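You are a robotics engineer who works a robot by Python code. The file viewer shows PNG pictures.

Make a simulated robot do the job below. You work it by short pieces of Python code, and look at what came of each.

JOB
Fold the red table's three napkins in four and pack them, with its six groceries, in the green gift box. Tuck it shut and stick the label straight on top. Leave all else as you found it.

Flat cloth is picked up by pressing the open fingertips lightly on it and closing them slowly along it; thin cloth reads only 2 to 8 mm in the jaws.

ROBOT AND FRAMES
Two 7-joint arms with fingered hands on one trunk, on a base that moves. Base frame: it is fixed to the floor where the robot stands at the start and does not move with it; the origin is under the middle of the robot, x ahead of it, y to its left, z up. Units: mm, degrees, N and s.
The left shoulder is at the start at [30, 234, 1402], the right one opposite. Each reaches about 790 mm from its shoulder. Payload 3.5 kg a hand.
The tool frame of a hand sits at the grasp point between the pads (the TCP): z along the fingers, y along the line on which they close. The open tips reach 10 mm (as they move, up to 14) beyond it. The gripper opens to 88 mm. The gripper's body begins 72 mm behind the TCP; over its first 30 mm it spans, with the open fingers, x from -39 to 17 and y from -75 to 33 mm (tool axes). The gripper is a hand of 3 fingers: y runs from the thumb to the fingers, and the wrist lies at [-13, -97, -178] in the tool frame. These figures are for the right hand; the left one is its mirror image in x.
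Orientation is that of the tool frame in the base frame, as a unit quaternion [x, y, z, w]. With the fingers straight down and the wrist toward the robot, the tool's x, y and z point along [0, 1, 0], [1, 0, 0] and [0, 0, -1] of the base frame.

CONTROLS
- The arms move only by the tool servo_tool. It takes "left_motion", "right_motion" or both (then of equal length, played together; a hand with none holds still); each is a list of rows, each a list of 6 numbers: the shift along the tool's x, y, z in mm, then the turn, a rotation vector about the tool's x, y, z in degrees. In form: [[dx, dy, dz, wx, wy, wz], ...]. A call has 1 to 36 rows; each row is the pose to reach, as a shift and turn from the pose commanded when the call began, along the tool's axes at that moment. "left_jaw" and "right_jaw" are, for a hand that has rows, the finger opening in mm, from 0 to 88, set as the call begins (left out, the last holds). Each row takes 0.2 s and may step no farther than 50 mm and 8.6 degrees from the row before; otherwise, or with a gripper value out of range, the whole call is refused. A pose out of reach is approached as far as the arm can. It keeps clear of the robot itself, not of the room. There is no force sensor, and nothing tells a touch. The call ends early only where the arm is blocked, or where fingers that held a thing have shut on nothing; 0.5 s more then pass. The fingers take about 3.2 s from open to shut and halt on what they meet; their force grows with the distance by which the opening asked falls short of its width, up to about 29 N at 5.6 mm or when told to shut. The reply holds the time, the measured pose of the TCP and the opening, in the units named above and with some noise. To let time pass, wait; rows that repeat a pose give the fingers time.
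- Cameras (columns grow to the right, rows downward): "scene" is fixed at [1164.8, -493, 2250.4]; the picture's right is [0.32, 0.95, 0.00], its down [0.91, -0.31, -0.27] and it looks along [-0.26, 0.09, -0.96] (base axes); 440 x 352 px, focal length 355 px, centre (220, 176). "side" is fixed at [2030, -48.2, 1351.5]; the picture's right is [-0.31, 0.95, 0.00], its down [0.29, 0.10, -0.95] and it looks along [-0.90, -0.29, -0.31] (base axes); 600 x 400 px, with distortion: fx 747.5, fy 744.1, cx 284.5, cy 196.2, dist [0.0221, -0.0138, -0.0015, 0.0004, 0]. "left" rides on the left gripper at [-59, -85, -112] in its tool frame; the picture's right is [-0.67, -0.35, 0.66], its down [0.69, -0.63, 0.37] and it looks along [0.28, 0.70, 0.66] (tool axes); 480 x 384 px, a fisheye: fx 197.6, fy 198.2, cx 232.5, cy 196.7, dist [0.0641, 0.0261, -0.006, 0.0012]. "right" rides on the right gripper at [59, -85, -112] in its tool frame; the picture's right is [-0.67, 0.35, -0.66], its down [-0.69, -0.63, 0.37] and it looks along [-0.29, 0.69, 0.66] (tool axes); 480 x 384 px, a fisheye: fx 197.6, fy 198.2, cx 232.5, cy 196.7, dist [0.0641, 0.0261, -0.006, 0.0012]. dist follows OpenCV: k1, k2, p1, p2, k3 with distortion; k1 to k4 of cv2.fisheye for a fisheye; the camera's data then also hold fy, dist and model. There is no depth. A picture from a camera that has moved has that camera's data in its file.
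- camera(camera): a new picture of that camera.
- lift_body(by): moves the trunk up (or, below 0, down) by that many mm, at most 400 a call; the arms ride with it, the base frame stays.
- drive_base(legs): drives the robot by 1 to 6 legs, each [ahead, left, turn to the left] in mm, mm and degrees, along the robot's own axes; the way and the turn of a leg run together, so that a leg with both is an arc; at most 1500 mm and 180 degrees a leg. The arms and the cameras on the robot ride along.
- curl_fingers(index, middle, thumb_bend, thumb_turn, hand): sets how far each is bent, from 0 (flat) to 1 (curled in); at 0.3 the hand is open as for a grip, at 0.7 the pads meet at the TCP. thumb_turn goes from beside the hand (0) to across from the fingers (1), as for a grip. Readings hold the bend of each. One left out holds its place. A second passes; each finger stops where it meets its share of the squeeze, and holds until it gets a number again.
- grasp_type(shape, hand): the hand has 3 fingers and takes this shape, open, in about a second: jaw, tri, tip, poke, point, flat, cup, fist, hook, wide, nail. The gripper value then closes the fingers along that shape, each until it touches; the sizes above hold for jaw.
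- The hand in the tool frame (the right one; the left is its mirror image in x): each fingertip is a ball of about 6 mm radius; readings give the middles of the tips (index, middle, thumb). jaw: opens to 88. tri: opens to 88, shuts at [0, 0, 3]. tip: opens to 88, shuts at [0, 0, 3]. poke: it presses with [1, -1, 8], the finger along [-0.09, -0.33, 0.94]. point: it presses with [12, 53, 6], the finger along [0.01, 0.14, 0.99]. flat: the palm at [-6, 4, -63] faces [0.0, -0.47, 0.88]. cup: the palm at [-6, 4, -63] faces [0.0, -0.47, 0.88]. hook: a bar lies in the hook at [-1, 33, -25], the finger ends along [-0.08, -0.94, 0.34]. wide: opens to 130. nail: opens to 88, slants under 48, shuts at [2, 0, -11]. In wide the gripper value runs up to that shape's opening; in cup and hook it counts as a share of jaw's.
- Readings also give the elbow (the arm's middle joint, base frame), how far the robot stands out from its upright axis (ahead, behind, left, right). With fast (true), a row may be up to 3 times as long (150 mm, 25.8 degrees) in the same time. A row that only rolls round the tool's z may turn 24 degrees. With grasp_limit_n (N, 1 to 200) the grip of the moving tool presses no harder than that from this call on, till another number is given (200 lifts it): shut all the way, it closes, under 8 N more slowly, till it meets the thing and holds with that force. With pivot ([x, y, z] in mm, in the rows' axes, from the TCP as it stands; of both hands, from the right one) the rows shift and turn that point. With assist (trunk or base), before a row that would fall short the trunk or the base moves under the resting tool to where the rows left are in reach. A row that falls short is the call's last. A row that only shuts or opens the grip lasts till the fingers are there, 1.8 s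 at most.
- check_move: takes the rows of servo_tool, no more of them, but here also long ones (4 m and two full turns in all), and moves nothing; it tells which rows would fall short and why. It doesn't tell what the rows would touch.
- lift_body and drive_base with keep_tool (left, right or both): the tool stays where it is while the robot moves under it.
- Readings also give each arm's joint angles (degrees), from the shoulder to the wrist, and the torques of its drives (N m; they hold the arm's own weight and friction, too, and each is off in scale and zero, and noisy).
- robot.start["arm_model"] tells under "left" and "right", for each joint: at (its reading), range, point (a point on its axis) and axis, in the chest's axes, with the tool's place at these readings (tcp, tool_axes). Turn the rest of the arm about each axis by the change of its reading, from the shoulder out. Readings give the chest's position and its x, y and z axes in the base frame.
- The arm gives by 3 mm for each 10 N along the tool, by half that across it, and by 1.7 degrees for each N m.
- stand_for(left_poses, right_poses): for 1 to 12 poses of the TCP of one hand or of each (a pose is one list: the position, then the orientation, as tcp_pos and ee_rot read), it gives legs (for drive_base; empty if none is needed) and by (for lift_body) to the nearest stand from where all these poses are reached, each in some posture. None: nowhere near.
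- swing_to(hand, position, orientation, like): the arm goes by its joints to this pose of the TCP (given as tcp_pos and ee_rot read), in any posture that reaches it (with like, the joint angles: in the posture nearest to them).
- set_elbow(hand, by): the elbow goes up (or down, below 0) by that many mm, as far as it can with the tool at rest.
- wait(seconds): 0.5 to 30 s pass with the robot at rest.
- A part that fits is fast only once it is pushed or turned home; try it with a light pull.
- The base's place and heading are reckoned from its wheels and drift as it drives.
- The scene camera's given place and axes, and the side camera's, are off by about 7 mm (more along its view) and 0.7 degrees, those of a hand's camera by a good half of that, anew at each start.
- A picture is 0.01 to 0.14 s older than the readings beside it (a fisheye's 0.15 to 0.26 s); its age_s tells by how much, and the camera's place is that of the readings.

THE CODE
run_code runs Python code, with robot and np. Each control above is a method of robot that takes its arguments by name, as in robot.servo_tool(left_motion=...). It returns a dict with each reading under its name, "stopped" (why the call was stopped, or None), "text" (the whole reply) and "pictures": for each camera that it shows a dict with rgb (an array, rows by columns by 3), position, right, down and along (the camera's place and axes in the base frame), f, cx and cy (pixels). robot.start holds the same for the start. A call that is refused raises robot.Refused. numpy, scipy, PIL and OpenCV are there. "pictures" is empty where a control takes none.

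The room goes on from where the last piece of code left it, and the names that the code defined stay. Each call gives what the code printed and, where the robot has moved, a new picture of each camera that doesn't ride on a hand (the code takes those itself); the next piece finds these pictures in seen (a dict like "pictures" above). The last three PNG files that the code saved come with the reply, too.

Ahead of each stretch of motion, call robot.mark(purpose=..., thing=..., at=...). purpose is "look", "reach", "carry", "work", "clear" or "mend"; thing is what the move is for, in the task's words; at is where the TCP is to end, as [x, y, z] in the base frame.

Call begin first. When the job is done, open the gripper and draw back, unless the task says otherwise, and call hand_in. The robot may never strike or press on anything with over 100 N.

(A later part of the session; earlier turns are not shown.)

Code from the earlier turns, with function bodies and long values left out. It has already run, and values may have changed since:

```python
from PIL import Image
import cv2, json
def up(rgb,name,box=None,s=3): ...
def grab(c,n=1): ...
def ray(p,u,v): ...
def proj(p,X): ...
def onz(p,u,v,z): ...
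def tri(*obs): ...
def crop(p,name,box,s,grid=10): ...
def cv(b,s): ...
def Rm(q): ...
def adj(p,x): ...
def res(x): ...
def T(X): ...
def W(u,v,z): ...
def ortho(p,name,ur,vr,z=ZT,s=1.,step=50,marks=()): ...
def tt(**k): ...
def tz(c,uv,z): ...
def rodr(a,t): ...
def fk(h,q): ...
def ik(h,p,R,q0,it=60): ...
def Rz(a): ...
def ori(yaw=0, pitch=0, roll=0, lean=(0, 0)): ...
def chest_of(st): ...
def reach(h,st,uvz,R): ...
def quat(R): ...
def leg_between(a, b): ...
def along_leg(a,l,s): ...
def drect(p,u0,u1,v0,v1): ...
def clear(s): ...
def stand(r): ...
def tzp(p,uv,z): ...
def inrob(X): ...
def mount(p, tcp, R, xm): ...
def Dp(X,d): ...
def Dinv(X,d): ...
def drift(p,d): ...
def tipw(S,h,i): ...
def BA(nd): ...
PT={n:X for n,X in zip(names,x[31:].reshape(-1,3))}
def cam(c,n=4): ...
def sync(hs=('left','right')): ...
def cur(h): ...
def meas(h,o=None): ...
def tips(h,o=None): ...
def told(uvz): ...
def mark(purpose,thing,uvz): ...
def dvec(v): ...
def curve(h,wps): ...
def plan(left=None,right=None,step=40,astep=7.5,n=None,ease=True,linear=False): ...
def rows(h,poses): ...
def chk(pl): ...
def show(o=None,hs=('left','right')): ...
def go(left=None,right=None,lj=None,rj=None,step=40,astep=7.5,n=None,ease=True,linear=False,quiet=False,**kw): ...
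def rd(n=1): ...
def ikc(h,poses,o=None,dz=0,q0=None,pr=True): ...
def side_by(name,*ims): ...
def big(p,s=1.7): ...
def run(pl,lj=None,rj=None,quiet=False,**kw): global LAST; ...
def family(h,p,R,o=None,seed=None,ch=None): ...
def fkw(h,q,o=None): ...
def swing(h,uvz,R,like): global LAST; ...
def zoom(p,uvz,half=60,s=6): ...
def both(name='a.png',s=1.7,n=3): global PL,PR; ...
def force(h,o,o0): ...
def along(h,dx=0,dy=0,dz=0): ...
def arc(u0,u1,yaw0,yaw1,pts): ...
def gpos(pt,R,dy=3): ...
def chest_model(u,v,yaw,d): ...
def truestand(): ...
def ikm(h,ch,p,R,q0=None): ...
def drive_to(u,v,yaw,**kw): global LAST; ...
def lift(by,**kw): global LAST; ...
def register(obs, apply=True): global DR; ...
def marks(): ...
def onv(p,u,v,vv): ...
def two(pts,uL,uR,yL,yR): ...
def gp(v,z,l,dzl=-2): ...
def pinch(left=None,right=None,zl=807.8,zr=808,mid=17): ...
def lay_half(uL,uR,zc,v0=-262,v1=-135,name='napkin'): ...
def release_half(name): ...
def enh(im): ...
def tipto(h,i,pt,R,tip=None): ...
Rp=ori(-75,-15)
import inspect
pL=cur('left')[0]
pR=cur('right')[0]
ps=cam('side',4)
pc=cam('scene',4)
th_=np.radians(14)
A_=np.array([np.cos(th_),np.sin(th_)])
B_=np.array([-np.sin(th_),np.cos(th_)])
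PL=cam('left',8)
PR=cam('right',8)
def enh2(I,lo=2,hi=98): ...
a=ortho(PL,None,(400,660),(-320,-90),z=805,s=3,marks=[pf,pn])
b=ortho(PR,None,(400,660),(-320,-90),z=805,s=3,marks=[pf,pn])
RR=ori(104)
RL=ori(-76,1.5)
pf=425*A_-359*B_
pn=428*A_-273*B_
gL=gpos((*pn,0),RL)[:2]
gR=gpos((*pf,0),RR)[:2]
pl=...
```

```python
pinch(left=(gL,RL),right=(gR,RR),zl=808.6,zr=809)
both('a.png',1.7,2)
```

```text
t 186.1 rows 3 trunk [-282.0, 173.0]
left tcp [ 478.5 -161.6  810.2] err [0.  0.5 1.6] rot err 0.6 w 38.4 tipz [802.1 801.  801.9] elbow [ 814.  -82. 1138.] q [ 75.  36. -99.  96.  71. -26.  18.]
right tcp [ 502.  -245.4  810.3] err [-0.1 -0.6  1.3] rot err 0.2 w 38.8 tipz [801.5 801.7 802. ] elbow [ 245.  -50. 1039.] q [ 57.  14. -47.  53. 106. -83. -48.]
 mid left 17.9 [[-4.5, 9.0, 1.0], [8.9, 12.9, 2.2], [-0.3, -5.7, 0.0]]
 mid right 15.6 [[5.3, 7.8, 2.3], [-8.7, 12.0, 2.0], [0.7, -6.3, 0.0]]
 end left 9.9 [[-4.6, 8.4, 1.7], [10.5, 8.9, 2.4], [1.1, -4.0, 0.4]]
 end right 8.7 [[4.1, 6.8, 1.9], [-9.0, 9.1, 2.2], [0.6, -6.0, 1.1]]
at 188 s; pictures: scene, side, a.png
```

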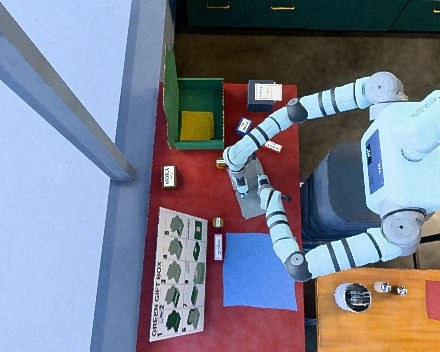

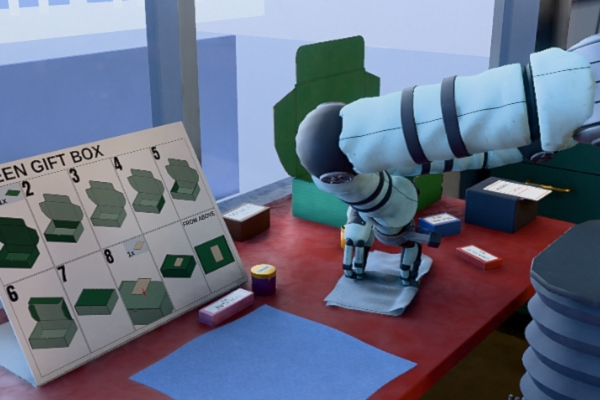

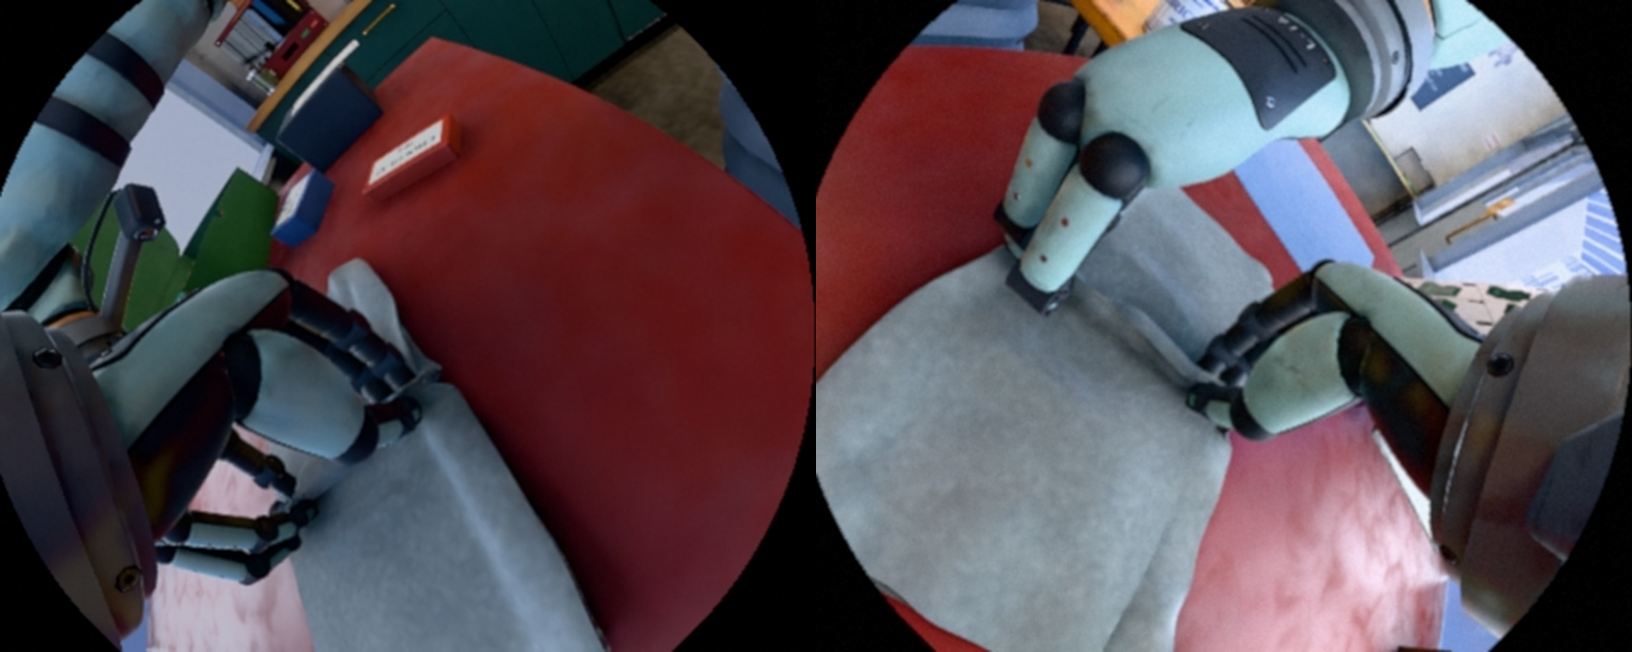

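```python
mark('work','fold the grey napkin in four',(470,-255,1030))
pl=plan(left=[((*gL,850),RL),((474,-165,930),ori(-81,1)),((465,-172,1030),ori(-89))],right=[((*gR,850),RR),((488,-250,930),ori(99)),((470,-259,1030),ori(91))],step=30); chk(pl)
run(pl)
both('a.png',1.7,2)
```

```text
CHECK {'left': 9, 'right': 9} every row is in reach
left fingertips at the last pose, as now bent (base frame): [[832.0, -211.0, 1026.0], [827.0, -225.0, 1026.0], [842.0, -221.0, 1028.0]]
right fingertips at the last pose, as now bent (base frame): [[822.0, -301.0, 1027.0], [819.0, -314.0, 1027.0], [809.0, -300.0, 1028.0]]
t 190.7 rows 9 trunk [-282.0, 173.0]
left tcp [ 464.5 -171.8 1029. ] err [-0.5  0.2 -1. ] rot err 0.4 w 8.0 tipz [1020.7 1020.8 1023.3] elbow [ 824.  -84. 1276.] q [ 98.  46. -89. 104. 122. -47.  -8.]
right tcp [ 470.3 -259.5 1029.5] err [ 0.3 -0.5 -0.5] rot err 0.5 w 7.2 tipz [1020.3 1021.5 1022.8] elbow [ 170.  -84. 1135.] q [ 71.  33. -45.  81. 118. -93.  -9.]
at 191 s; pictures: scene, side, a.png
```

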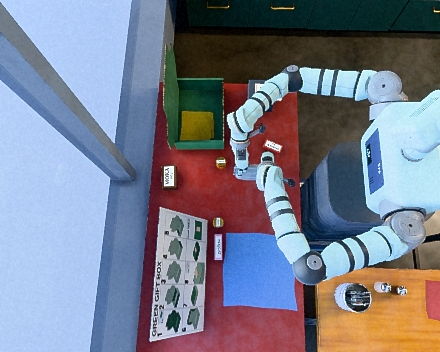

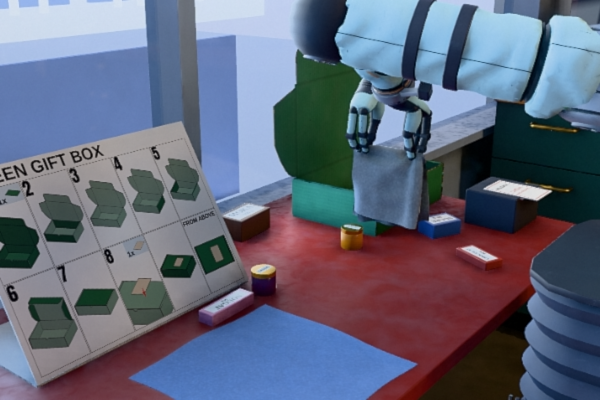

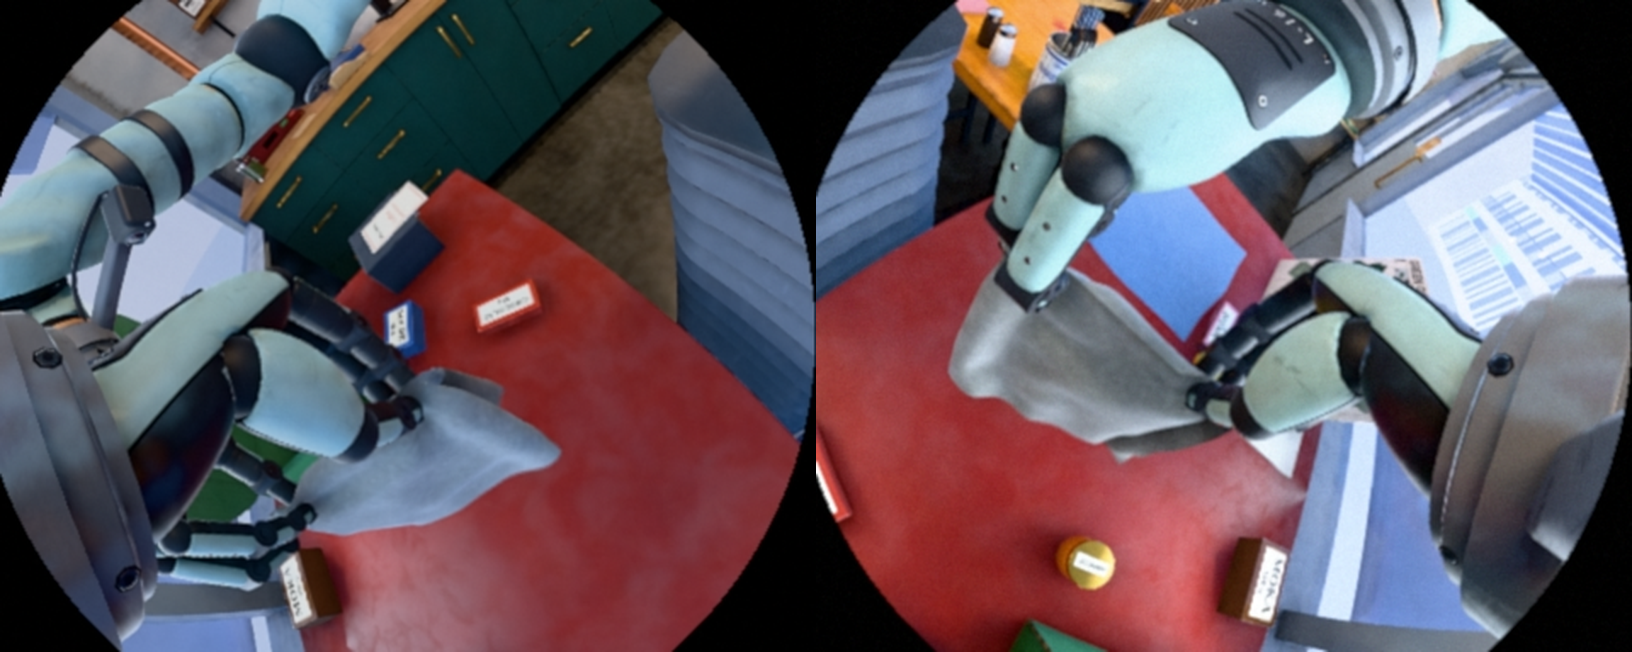

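```python
ps=cam('side',4); zoom(ps,(468,-215,960),60,6).save('c.png')
mark('carry','grey napkin',(163,-485,835))
drive_to(300,228,3)
both('a.png',1.7,3)
print({k:np.round(T(v),1) for k,v in PT.items()})
```

```text
leg [  22. -186.    3.] None {} t 193.4 stand [297.6 221.3   2.8]
left tcp [ 297.6 -199.7 1028.5] err [0. 0. 0.] rot err 0.0 w 8.0 tipz [1020.2 1020.3 1022.8] elbow [ 655.  -94. 1276.] q [ 98.  46. -89. 104. 122. -47.  -7.]
right tcp [ 308.3 -287.3 1028.9] err [0. 0. 0.] rot err 0.0 w 7.2 tipz [1019.8 1021.  1021.9] elbow [ 1.000e+00 -1.250e+02  1.134e+03] q [ 70.  33. -44.  81. 118. -93.  -9.]
{'TC1': array([ -4.4,  -1.4, 801.1]), 'Y1': array([ 370.1, -305.9,  802.2]), 'Y2': array([378. , -24.5, 802.6]), 'Y3': array([658.7, -27.7, 802.7]), 'Y4': array([ 650.3, -309.7,  802.4]), 'B1': array([ 679.4, -306.9,  802.7]), 'B2': array([687.1, -25.6, 802.6]), 'B3': array([967.5, -27.3, 802.6]), 'B4': array([ 959.9, -311.2,  802.5]), 'L1': array([  36.9, -196.8,  876. ]), 'L2': array([ 114.2, -197.8,  875.7]), 'L3': array([116. , -83.4, 875.3]), 'L4': array([ 39.3, -82.7, 875.7]), 'boxFFt': array([ 314.1, -327.6,  885.4]), 'boxFNt': array([  20.5, -335.3,  885.3]), 'boxFFb': array([ 316. , -326.8,  802.5]), 'boxFNb': array([  20.6, -335.5,  803.6]), 'boxBFt': array([ 325. , -529.5,  887.4]), 'boxBFb': array([ 322.8, -532.2,  801.9]), 'D1': array([ 133.7, -224.9,  873.2]), 'D2': array([  17.3, -223.6,  875. ]), 'G1': array([ 555.9, -354.1,  802.9]), 'cardT': array([ 630.1, -534.2, 1064.9]), 'cardB': array([ 630.2, -389.2,  800.4]), 'cardB2': array([1049.7, -383.5,  805.3]), 'G2': array([ 343., -466.,  803.])}
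at 195 s; pictures: scene, side, c.png, a.png
```

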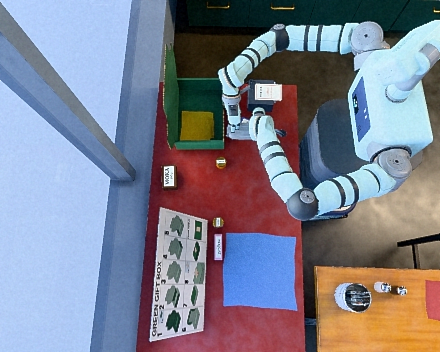

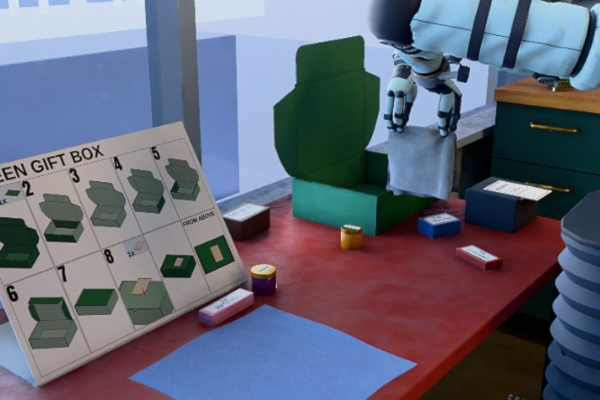

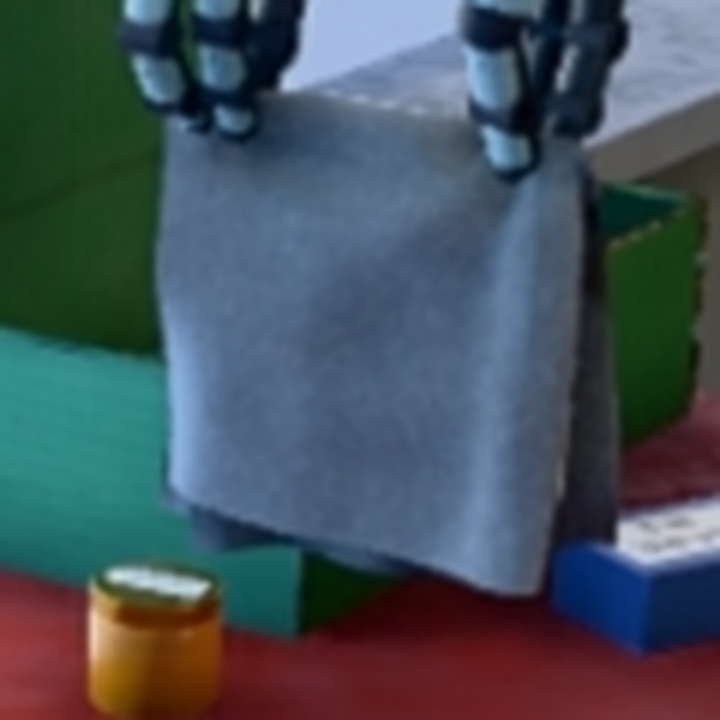

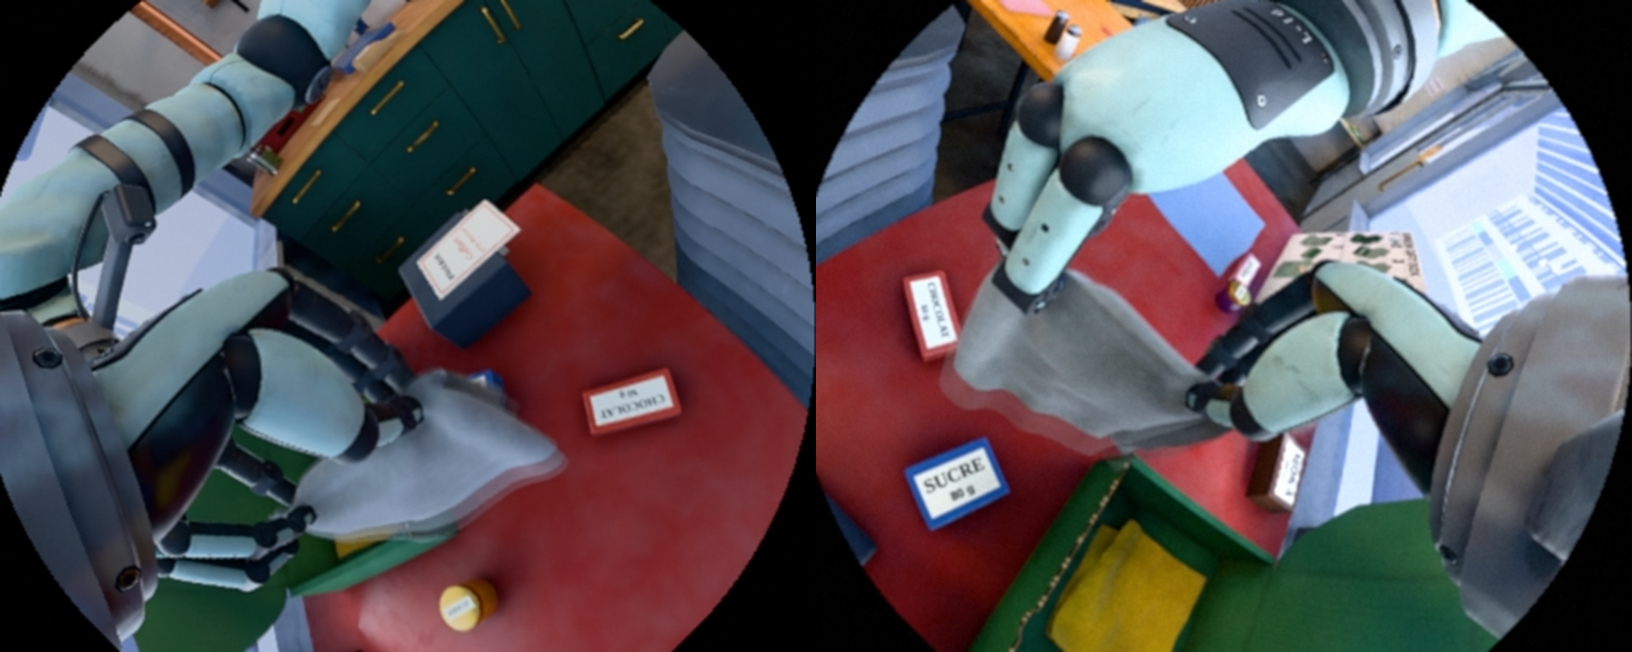

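```python
for n in ['TC1','L1','L2','L3','L4','D1','boxBFt','boxBFb']: print(n,np.round((proj(PL,PT[n])+.5)*1.7))
for n in ['boxFFt','boxBFt','B1','B4','B3','cardT']: print(n,np.round((proj(PR,PT[n])+.5)*1.7))
register([(PL,'TC1',537,183,1.7),(PL,'L4',486,199,1.7),(PL,'L3',521,231,1.7),(PL,'L2',443,300,1.7),(PL,'L1',416,265,1.7),(PR,'boxBFt',458,566,1.7),(PR,'B1',404,277,1.7),(PR,'B4',449,225,1.7)])
both('a.png',1.7,2)
ortho(PR,'b.png',(0,340),(-560,-300),z=815,s=2.5)
print(truestand(),cur('left')[0],cur('right')[0])
```

```text
TC1 [533. 182.]
L1 [416. 261.]
L2 [439. 298.]
L3 [518. 227.]
L4 [483. 199.]
D1 [429. 326.]
boxBFt [289. 593.]
boxBFb [341. 585.]
boxFFt [315. 462.]
boxBFt [462. 561.]
B1 [403. 278.]
B4 [450. 225.]
B3 [373. 133.]
cardT [620. 336.]
drift [10.49 -1.37 -0.37] -> [ 5.69  0.24 -0.22] res [-0.5  0.  -0.3  0.3 -0.  -1.2 -1.  -0.4  1.  -1.8  2.6 -4.9  0.3  0.1
  0.9  0.1  0.5]
[291.8577032  220.63375328   2.98904552] [ 293.0207644  -200.38494855 1028.5       ] [ 303.86043701 -287.95978225 1028.9       ]
at 196 s; pictures: a.png, b.png
```

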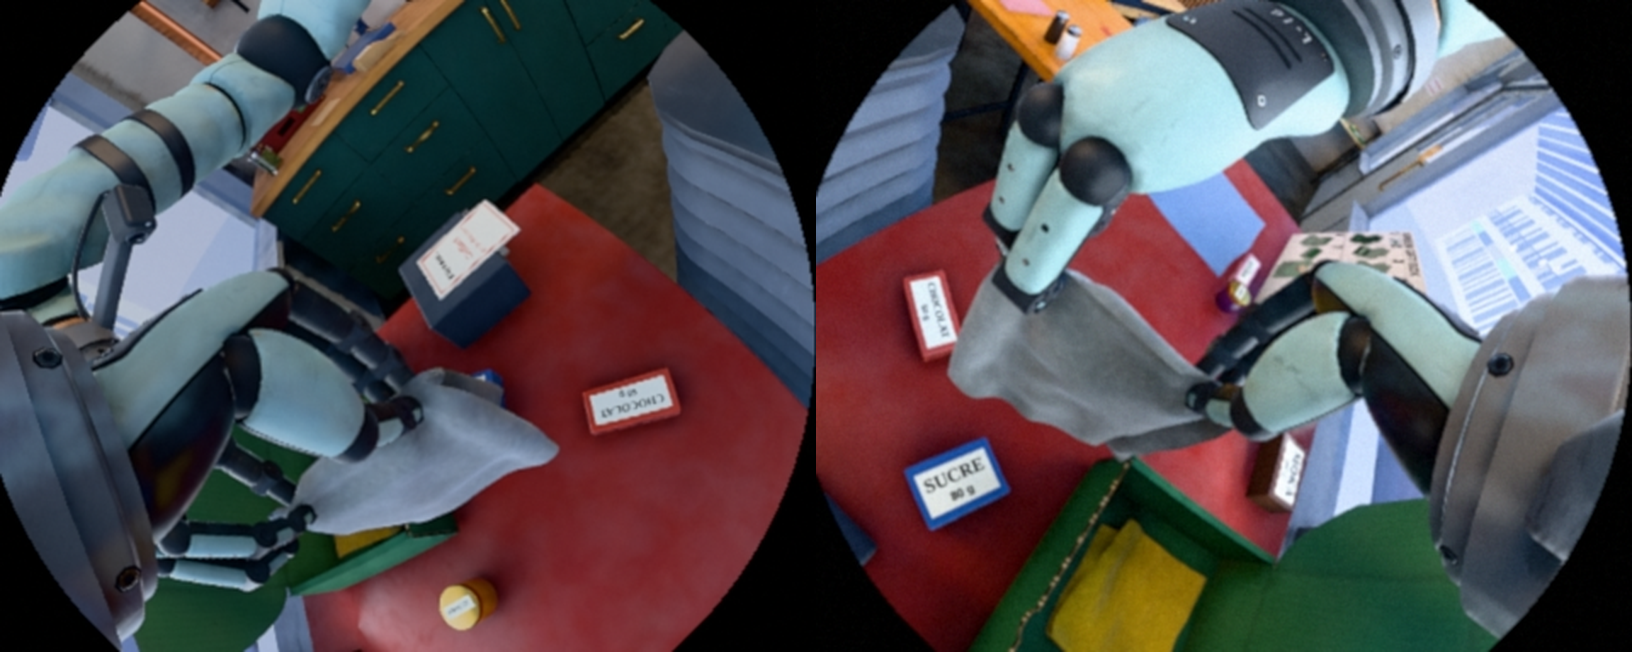

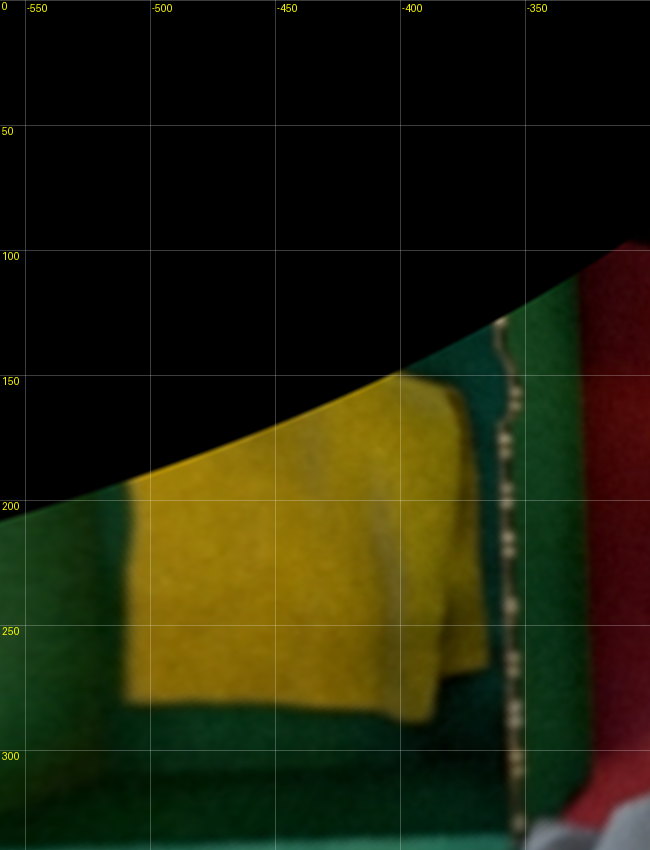

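```python
lift(-160,keep_tool='both')
OL=ori(-89,lean=(10,0)); OR=ori(91,lean=(17,0))
def boxpath(pts,dv,dz=0,leanu=None):
    L=[];R_=[]
    for i,(u,vc,z,lu) in enumerate(pts):
        L.append(((u,vc+dv/2,z+dz),ori(-89,lean=(10,lu)))); R_.append(((u+2.5,vc-dv/2,z+dz),ori(91,lean=(17,lu))))
    return dict(left=L,right=R_)
pl=plan(**boxpath([(240,-380,1038,0),(256,-441,1022,0),(262,-442,985,0)],88),step=30); chk(pl)
```

```text
None {} t 198.7 [-122.0, 333.0] chest [ 299.  162. 1036.] pitch 16.8
left tcp [ 295.4 -199.7 1029.8] err [0. 0. 0.] rot err 0.0 w 8.0 tipz [1021.5 1021.7 1024.1] elbow [ 667. -116. 1189.] q [128.  58. -78. 110. 142. -64.   8.]
right tcp [ 305.7 -286.5 1030.5] err [0. 0. 0.] rot err 0.0 w 7.2 tipz [1021.4 1022.6 1024. ] elbow [ -13. -199. 1063.] q [ 100.   45.  -41.   92.  138. -105.   15.]
CHECK {'left': 10, 'right': 10} every row is in reach
left fingertips at the last pose, as now bent (base frame): [[569.0, -355.0, 980.0], [563.0, -368.0, 983.0], [579.0, -363.0, 983.0]]
right fingertips at the last pose, as now bent (base frame): [[554.0, -445.0, 979.0], [550.0, -457.0, 984.0], [540.0, -444.0, 982.0]]
at 199 s; pictures: scene, side
```

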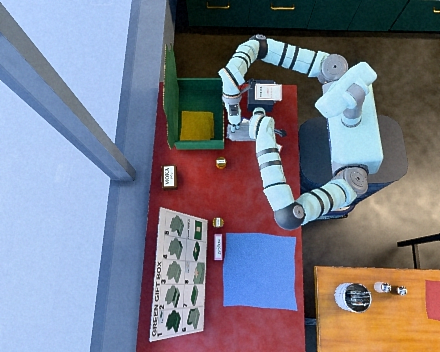

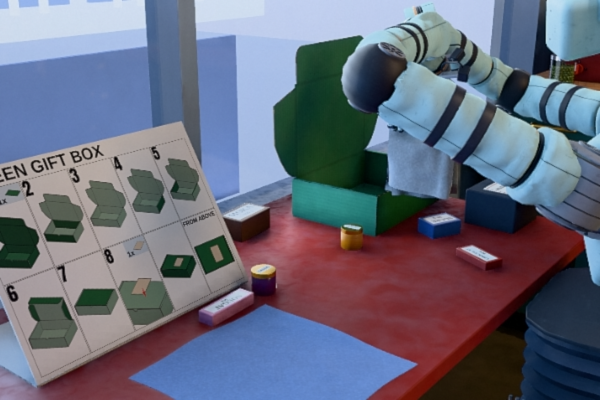

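```python
pl=plan(**boxpath([(258,-320,1044,0),(248,-395,1040,0),(256,-441,1020,0),(262,-442,980,0)],88),step=32); chk(pl)
run(pl)
both('a.png',1.7,2)
```

```text
CHECK {'left': 10, 'right': 10} every row is in reach
left fingertips at the last pose, as now bent (base frame): [[569.0, -355.0, 975.0], [563.0, -368.0, 978.0], [579.0, -363.0, 978.0]]
right fingertips at the last pose, as now bent (base frame): [[554.0, -445.0, 974.0], [550.0, -457.0, 979.0], [540.0, -444.0, 977.0]]
t 201.4 rows 10 trunk [-122.0, 333.0]
left tcp [ 261.2 -398.4  978.8] err [-0.8 -0.4 -1.2] rot err 0.2 w 8.0 tipz [969.7 972.3 973.1] elbow [ 564. -177. 1117.] q [117.  34. -75.  63. 138. -74. -23.]
right tcp [ 265.  -487.1  978.6] err [ 0.5 -1.1 -1.4] rot err 0.2 w 7.2 tipz [968.9 973.4 971.9] elbow [  43. -211. 1042.] q [ 99.  33. -34.  51. 114. -99. -29.]
at 202 s; pictures: scene, side, a.png
```

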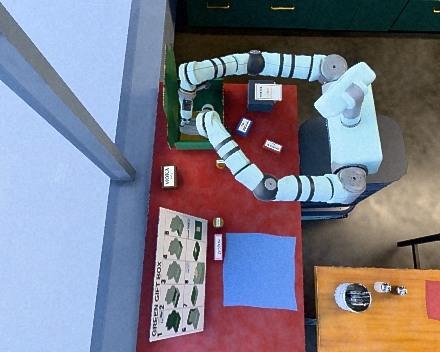

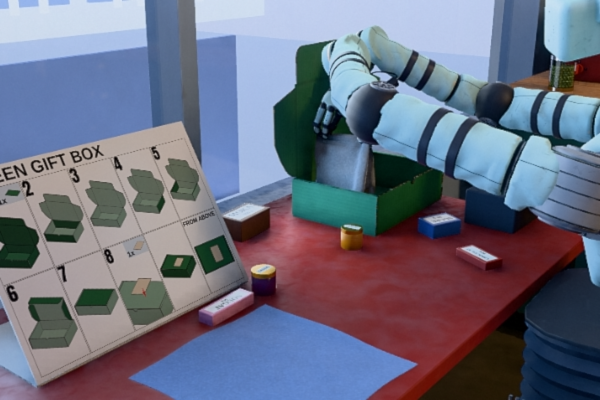

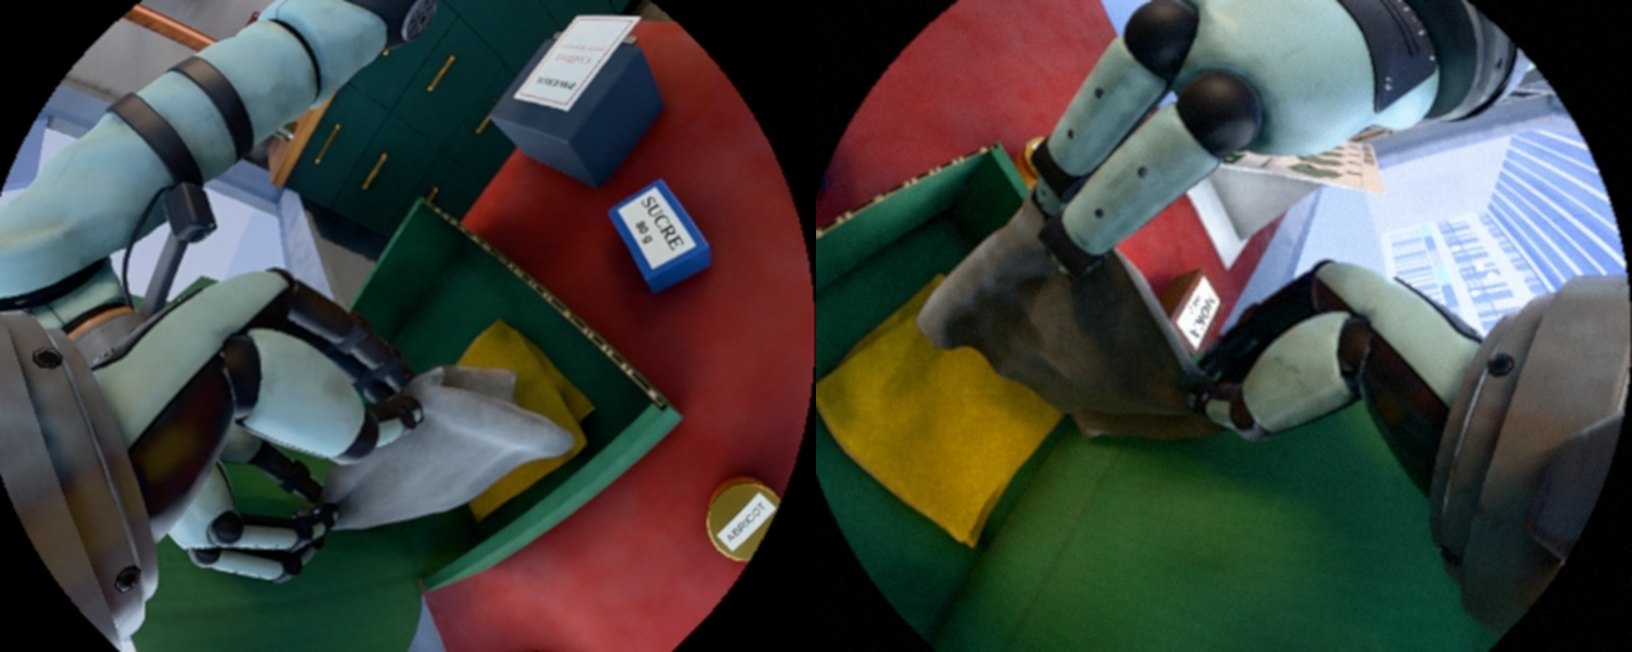

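```python
pl=plan(**boxpath([(272,-438,952,0),(246,-438,927,2),(160,-439,836,8)],88),step=19); chk(pl)
run(pl)
both('a.png',1.7,2)
```

```text
CHECK {'left': 12, 'right': 12} every row is in reach
left fingertips at the last pose, as now bent (base frame): [[475.0, -317.0, 830.0], [469.0, -330.0, 833.0], [484.0, -325.0, 835.0]]
right fingertips at the last pose, as now bent (base frame): [[459.0, -406.0, 831.0], [455.0, -418.0, 836.0], [446.0, -405.0, 832.0]]
t 205.3 rows 12 trunk [-122.0, 333.0]
left tcp [ 159.5 -395.4  834.3] err [-0.5 -0.4 -1.7] rot err 0.2 w 8.0 tipz [824.3 826.7 829.4] elbow [ 440. -172. 1046.] q [112.   7. -81.  40. 127. -67. -26.]
right tcp [ 162.2 -483.4  834. ] err [-0.3 -0.4 -2. ] rot err 0.2 w 7.2 tipz [825.1 829.9 826.6] elbow [ -38. -173.  936.] q [ 74.  40. -25.  60. 115. -90. -48.]
at 205 s; pictures: scene, side, a.png
```

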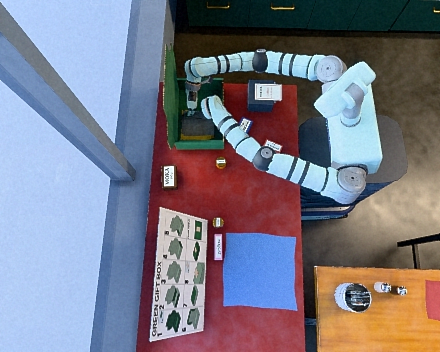

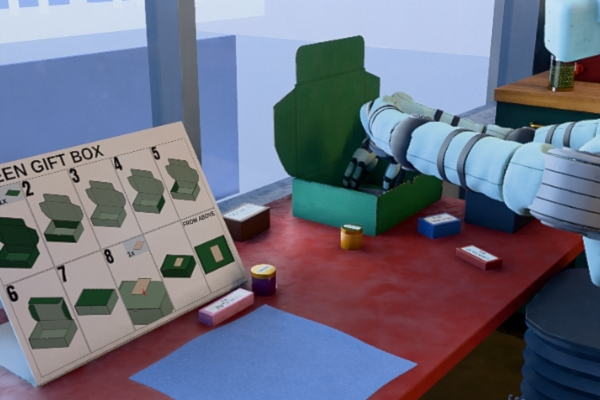

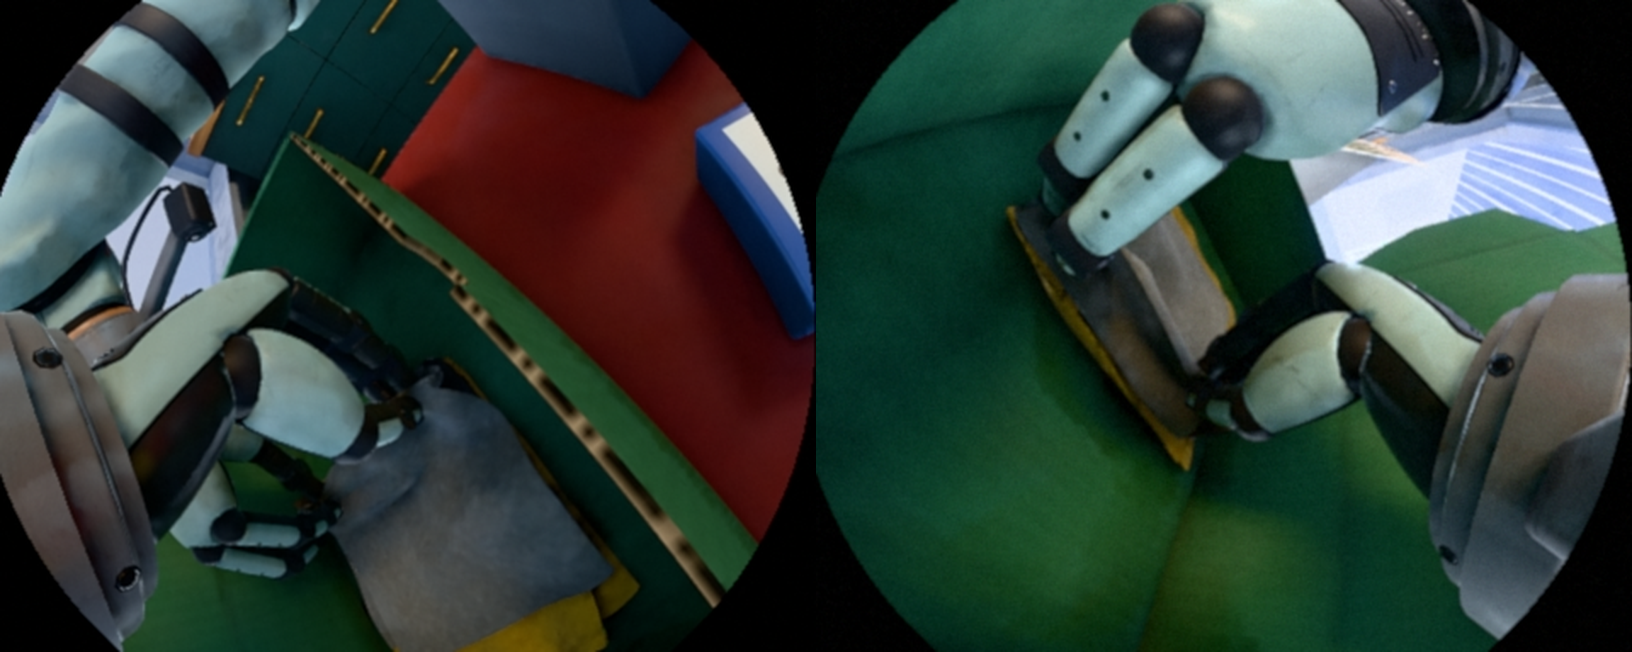

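```python
mark('clear','grey napkin',(170,-440,950))
go(**boxpath([(153,-439,833,8)],88),n=2,quiet=True)
go(**boxpath([(148,-439,834,8)],88),n=4,lj=30,rj=30,quiet=True)
pl=plan(left=[((147,-395,875),ori(-89,lean=(10,6))),((205,-345,955),ori(-80,lean=(5,0)))],right=[((149,-483,875),ori(91,lean=(17,6))),((155,-440,955),ori(80,lean=(12,0)))],step=30); chk(pl); run(pl)
both('a.png',1.7,3)
side_by('b.png',ortho(PL,None,(80,340),(-560,-300),z=822,s=2.5),ortho(PR,None,(80,340),(-560,-300),z=822,s=2.5))
```

```text
CHECK {'left': 7, 'right': 7} every row is in reach
left fingertips at the last pose, as now bent (base frame): [[519.0, -284.0, 950.0], [517.0, -297.0, 951.0], [561.0, -296.0, 951.0]]
right fingertips at the last pose, as now bent (base frame): [[480.0, -371.0, 950.0], [473.0, -383.0, 952.0], [441.0, -354.0, 951.0]]
t 210.0 rows 7 trunk [-122.0, 333.0]
left tcp [ 204.8 -344.4  953.8] err [-0.2  0.6 -1.2] rot err 0.1 w 29.6 tipz [945.3 945.5 945. ] elbow [ 552. -174. 1132.] q [121.  32. -83.  76. 130. -60.  -3.]
right tcp [ 154.9 -440.6  952.9] err [-0.1 -0.6 -2.1] rot err 0.3 w 28.9 tipz [943.6 945.2 944. ] elbow [ -73. -174. 1002.] q [ 83.  52. -30.  77. 120. -99. -14.]
at 210 s; pictures: scene, side, a.png, b.png
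```

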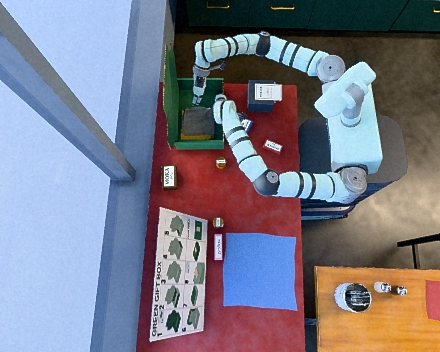

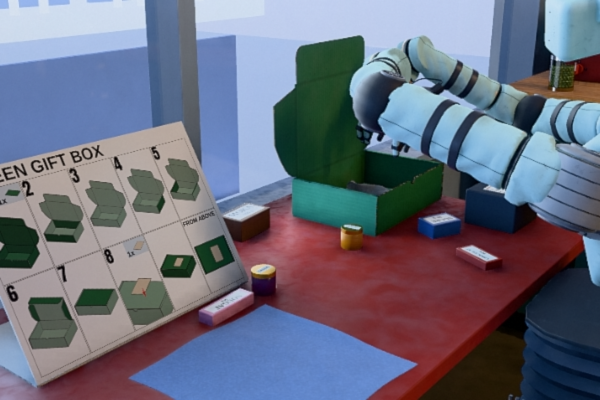

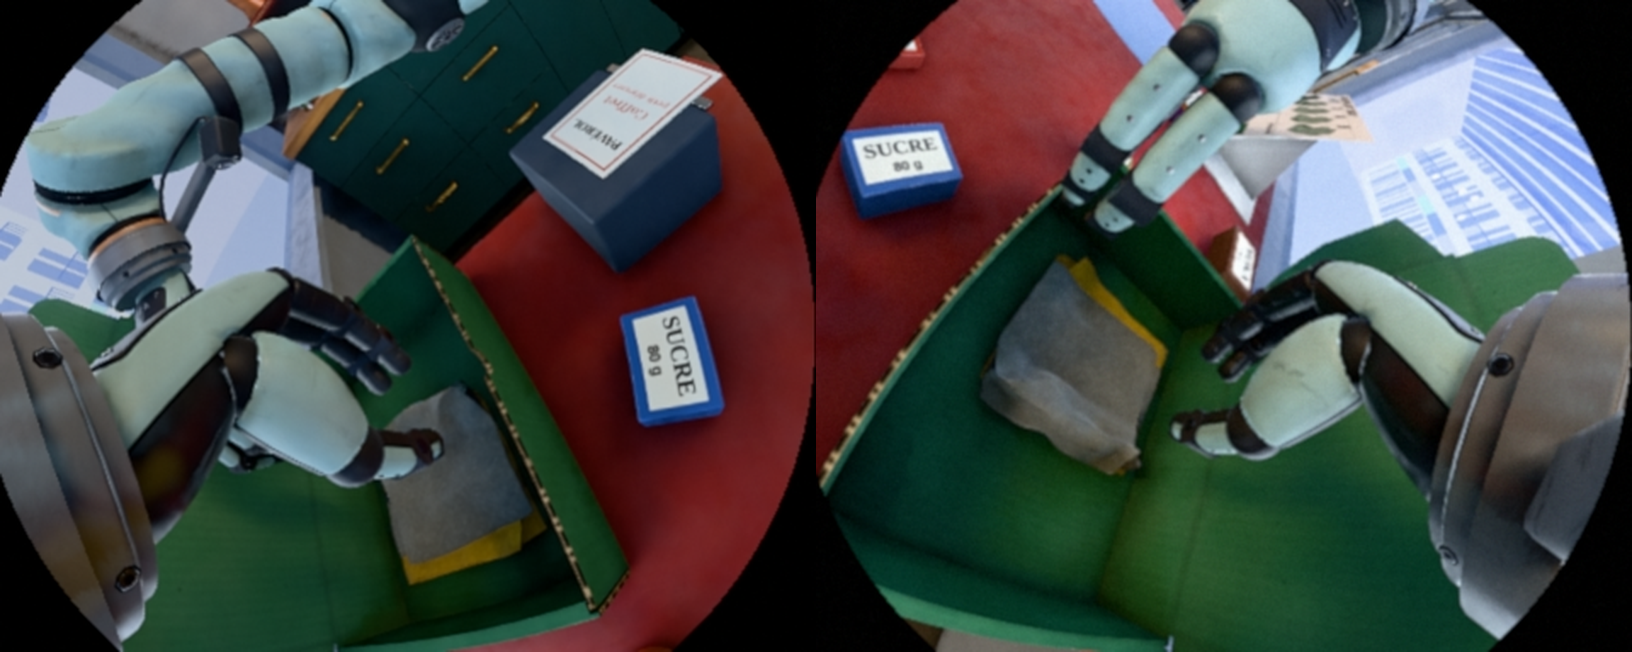

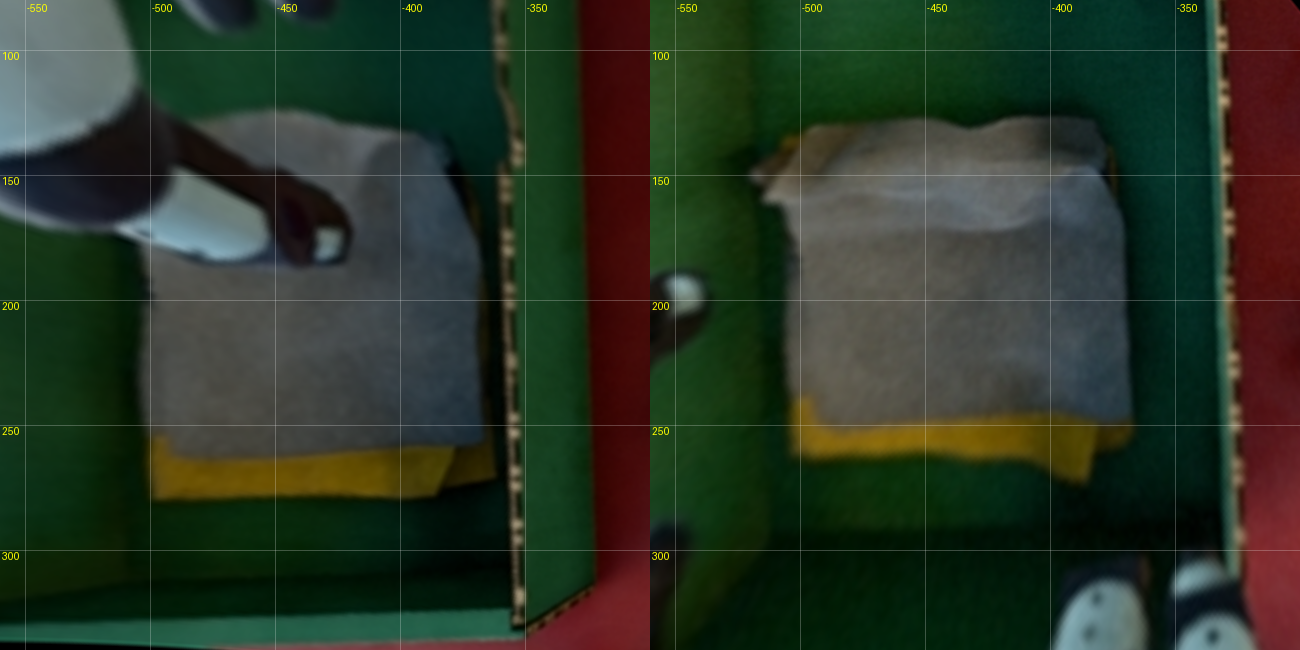

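```python
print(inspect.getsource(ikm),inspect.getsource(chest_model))
def rel(p,R,s_from,s_to):
    a=s_to[2]-s_from[2]; d=np.array(p,float)-[s_from[0],s_from[1],0]
    c,s=np.cos(np.radians(a)),np.sin(np.radians(a))
    return np.array([s_to[0]+c*d[0]-s*d[1],s_to[1]+s*d[0]+c*d[1],d[2]]),Rz(a)@R
SB=(540,290,11)
rl=rel((945,-165,935),ori(-8),SB,truestand()); rr=rel((698,-165,935),ori(8),SB,truestand()); print(rl[0],rr[0])
pl=plan(left=[((380,-300,965),ori(-55)),rl],right=[((215,-360,960),ori(50,lean=(6,0))),rr]); chk(pl)
a=ikc('left',pl['left']); b=ikc('right',pl['right'])
```

```text
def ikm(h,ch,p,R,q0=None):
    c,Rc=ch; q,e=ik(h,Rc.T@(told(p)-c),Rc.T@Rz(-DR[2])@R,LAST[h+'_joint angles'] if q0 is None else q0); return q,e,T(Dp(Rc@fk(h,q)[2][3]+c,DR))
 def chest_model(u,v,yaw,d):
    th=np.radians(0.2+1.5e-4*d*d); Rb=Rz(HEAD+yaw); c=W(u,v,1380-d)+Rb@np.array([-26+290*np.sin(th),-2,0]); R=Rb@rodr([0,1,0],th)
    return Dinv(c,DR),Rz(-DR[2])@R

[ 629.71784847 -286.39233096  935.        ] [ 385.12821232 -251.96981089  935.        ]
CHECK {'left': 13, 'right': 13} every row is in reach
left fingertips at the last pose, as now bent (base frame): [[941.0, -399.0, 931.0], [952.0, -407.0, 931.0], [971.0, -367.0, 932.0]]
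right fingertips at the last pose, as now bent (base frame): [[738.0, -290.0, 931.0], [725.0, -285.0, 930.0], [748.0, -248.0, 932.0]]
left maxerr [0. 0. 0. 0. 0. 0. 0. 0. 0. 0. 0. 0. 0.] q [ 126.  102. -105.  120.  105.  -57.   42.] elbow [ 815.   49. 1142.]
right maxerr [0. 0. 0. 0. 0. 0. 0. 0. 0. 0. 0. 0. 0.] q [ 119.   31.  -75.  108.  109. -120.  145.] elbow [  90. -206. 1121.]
at 210 s; pictures: scene, side
```

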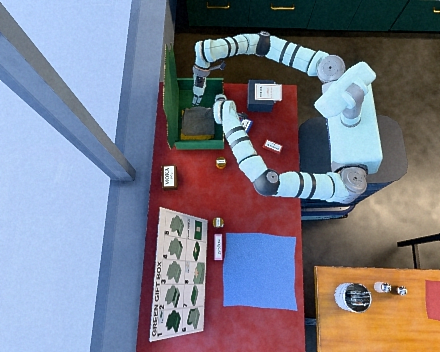

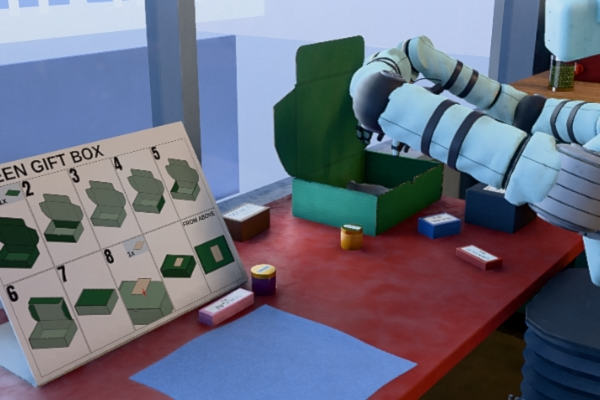

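```python
mark('reach','blue napkin',(945,-168,808))
lift(133)
drive_to(540,290,11)
both('a.png',1.7,3)
for n in ['TC1','L1','L2','L3','L4','D1','boxFFt','boxFNt','boxBFt','boxBFb']: print(n,np.round((proj(PL,PT[n])+.5)*1.7))
for n in ['boxFFt','boxBFt','B1','B2','B4','B3','cardT','cardB']: print(n,np.round((proj(PR,PT[n])+.5)*1.7+[816,0]))
```

```text
None {} t 212.2 [-255.0, 200.0] chest [ 295.  215. 1178.] pitch 6.4
left tcp [ 204.6 -346.  1084.8] err [0. 0. 0.] rot err 0.0 w 29.6 tipz [1076.2 1076.4 1076.1] elbow [ 505. -129. 1195.] q [ 95.  16. -52.  54. 114. -83.  -6.]
right tcp [ 154.9 -442.3 1084.3] err [0. 0. 0.] rot err 0.0 w 29.3 tipz [1075.  1076.6 1075.4] elbow [ -26. -140. 1159.] q [ 79.  39. -30.  55. 115. -99. -26.]
leg [-39. 255.   8.] None {} t 214.7 stand [531.3 290.6  10.8]
left tcp [ 519.8 -284.6 1086.5] err [0. 0. 0.] rot err 0.0 w 29.6 tipz [1077.9 1078.2 1077.8] elbow [ 788.  -30. 1196.] q [ 95.  16. -52.  55. 114. -83.  -6.]
right tcp [ 483.8 -386.2 1086.7] err [0. 0. 0.] rot err 0.0 w 29.3 tipz [1077.4 1079.1 1077.7] elbow [ 263. -113. 1160.] q [ 79.  39. -30.  55. 115. -99. -26.]
TC1 [580.  86.]
L1 [483. 133.]
L2 [499. 153.]
L3 [559. 106.]
L4 [536.  90.]
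D1 [491. 172.]
boxFFt [467. 292.]
boxFNt [419. 178.]
boxBFt [363. 370.]
boxBFb [401. 383.]
boxFFt [834. 554.]
boxBFt [1066.  649.]
B1 [1056.  266.]
B2 [933. 100.]
B4 [1150.  195.]
B3 [1066.   75.]
cardT [1316.  376.]
cardB [1074.  335.]
at 215 s; pictures: scene, side, a.png
```

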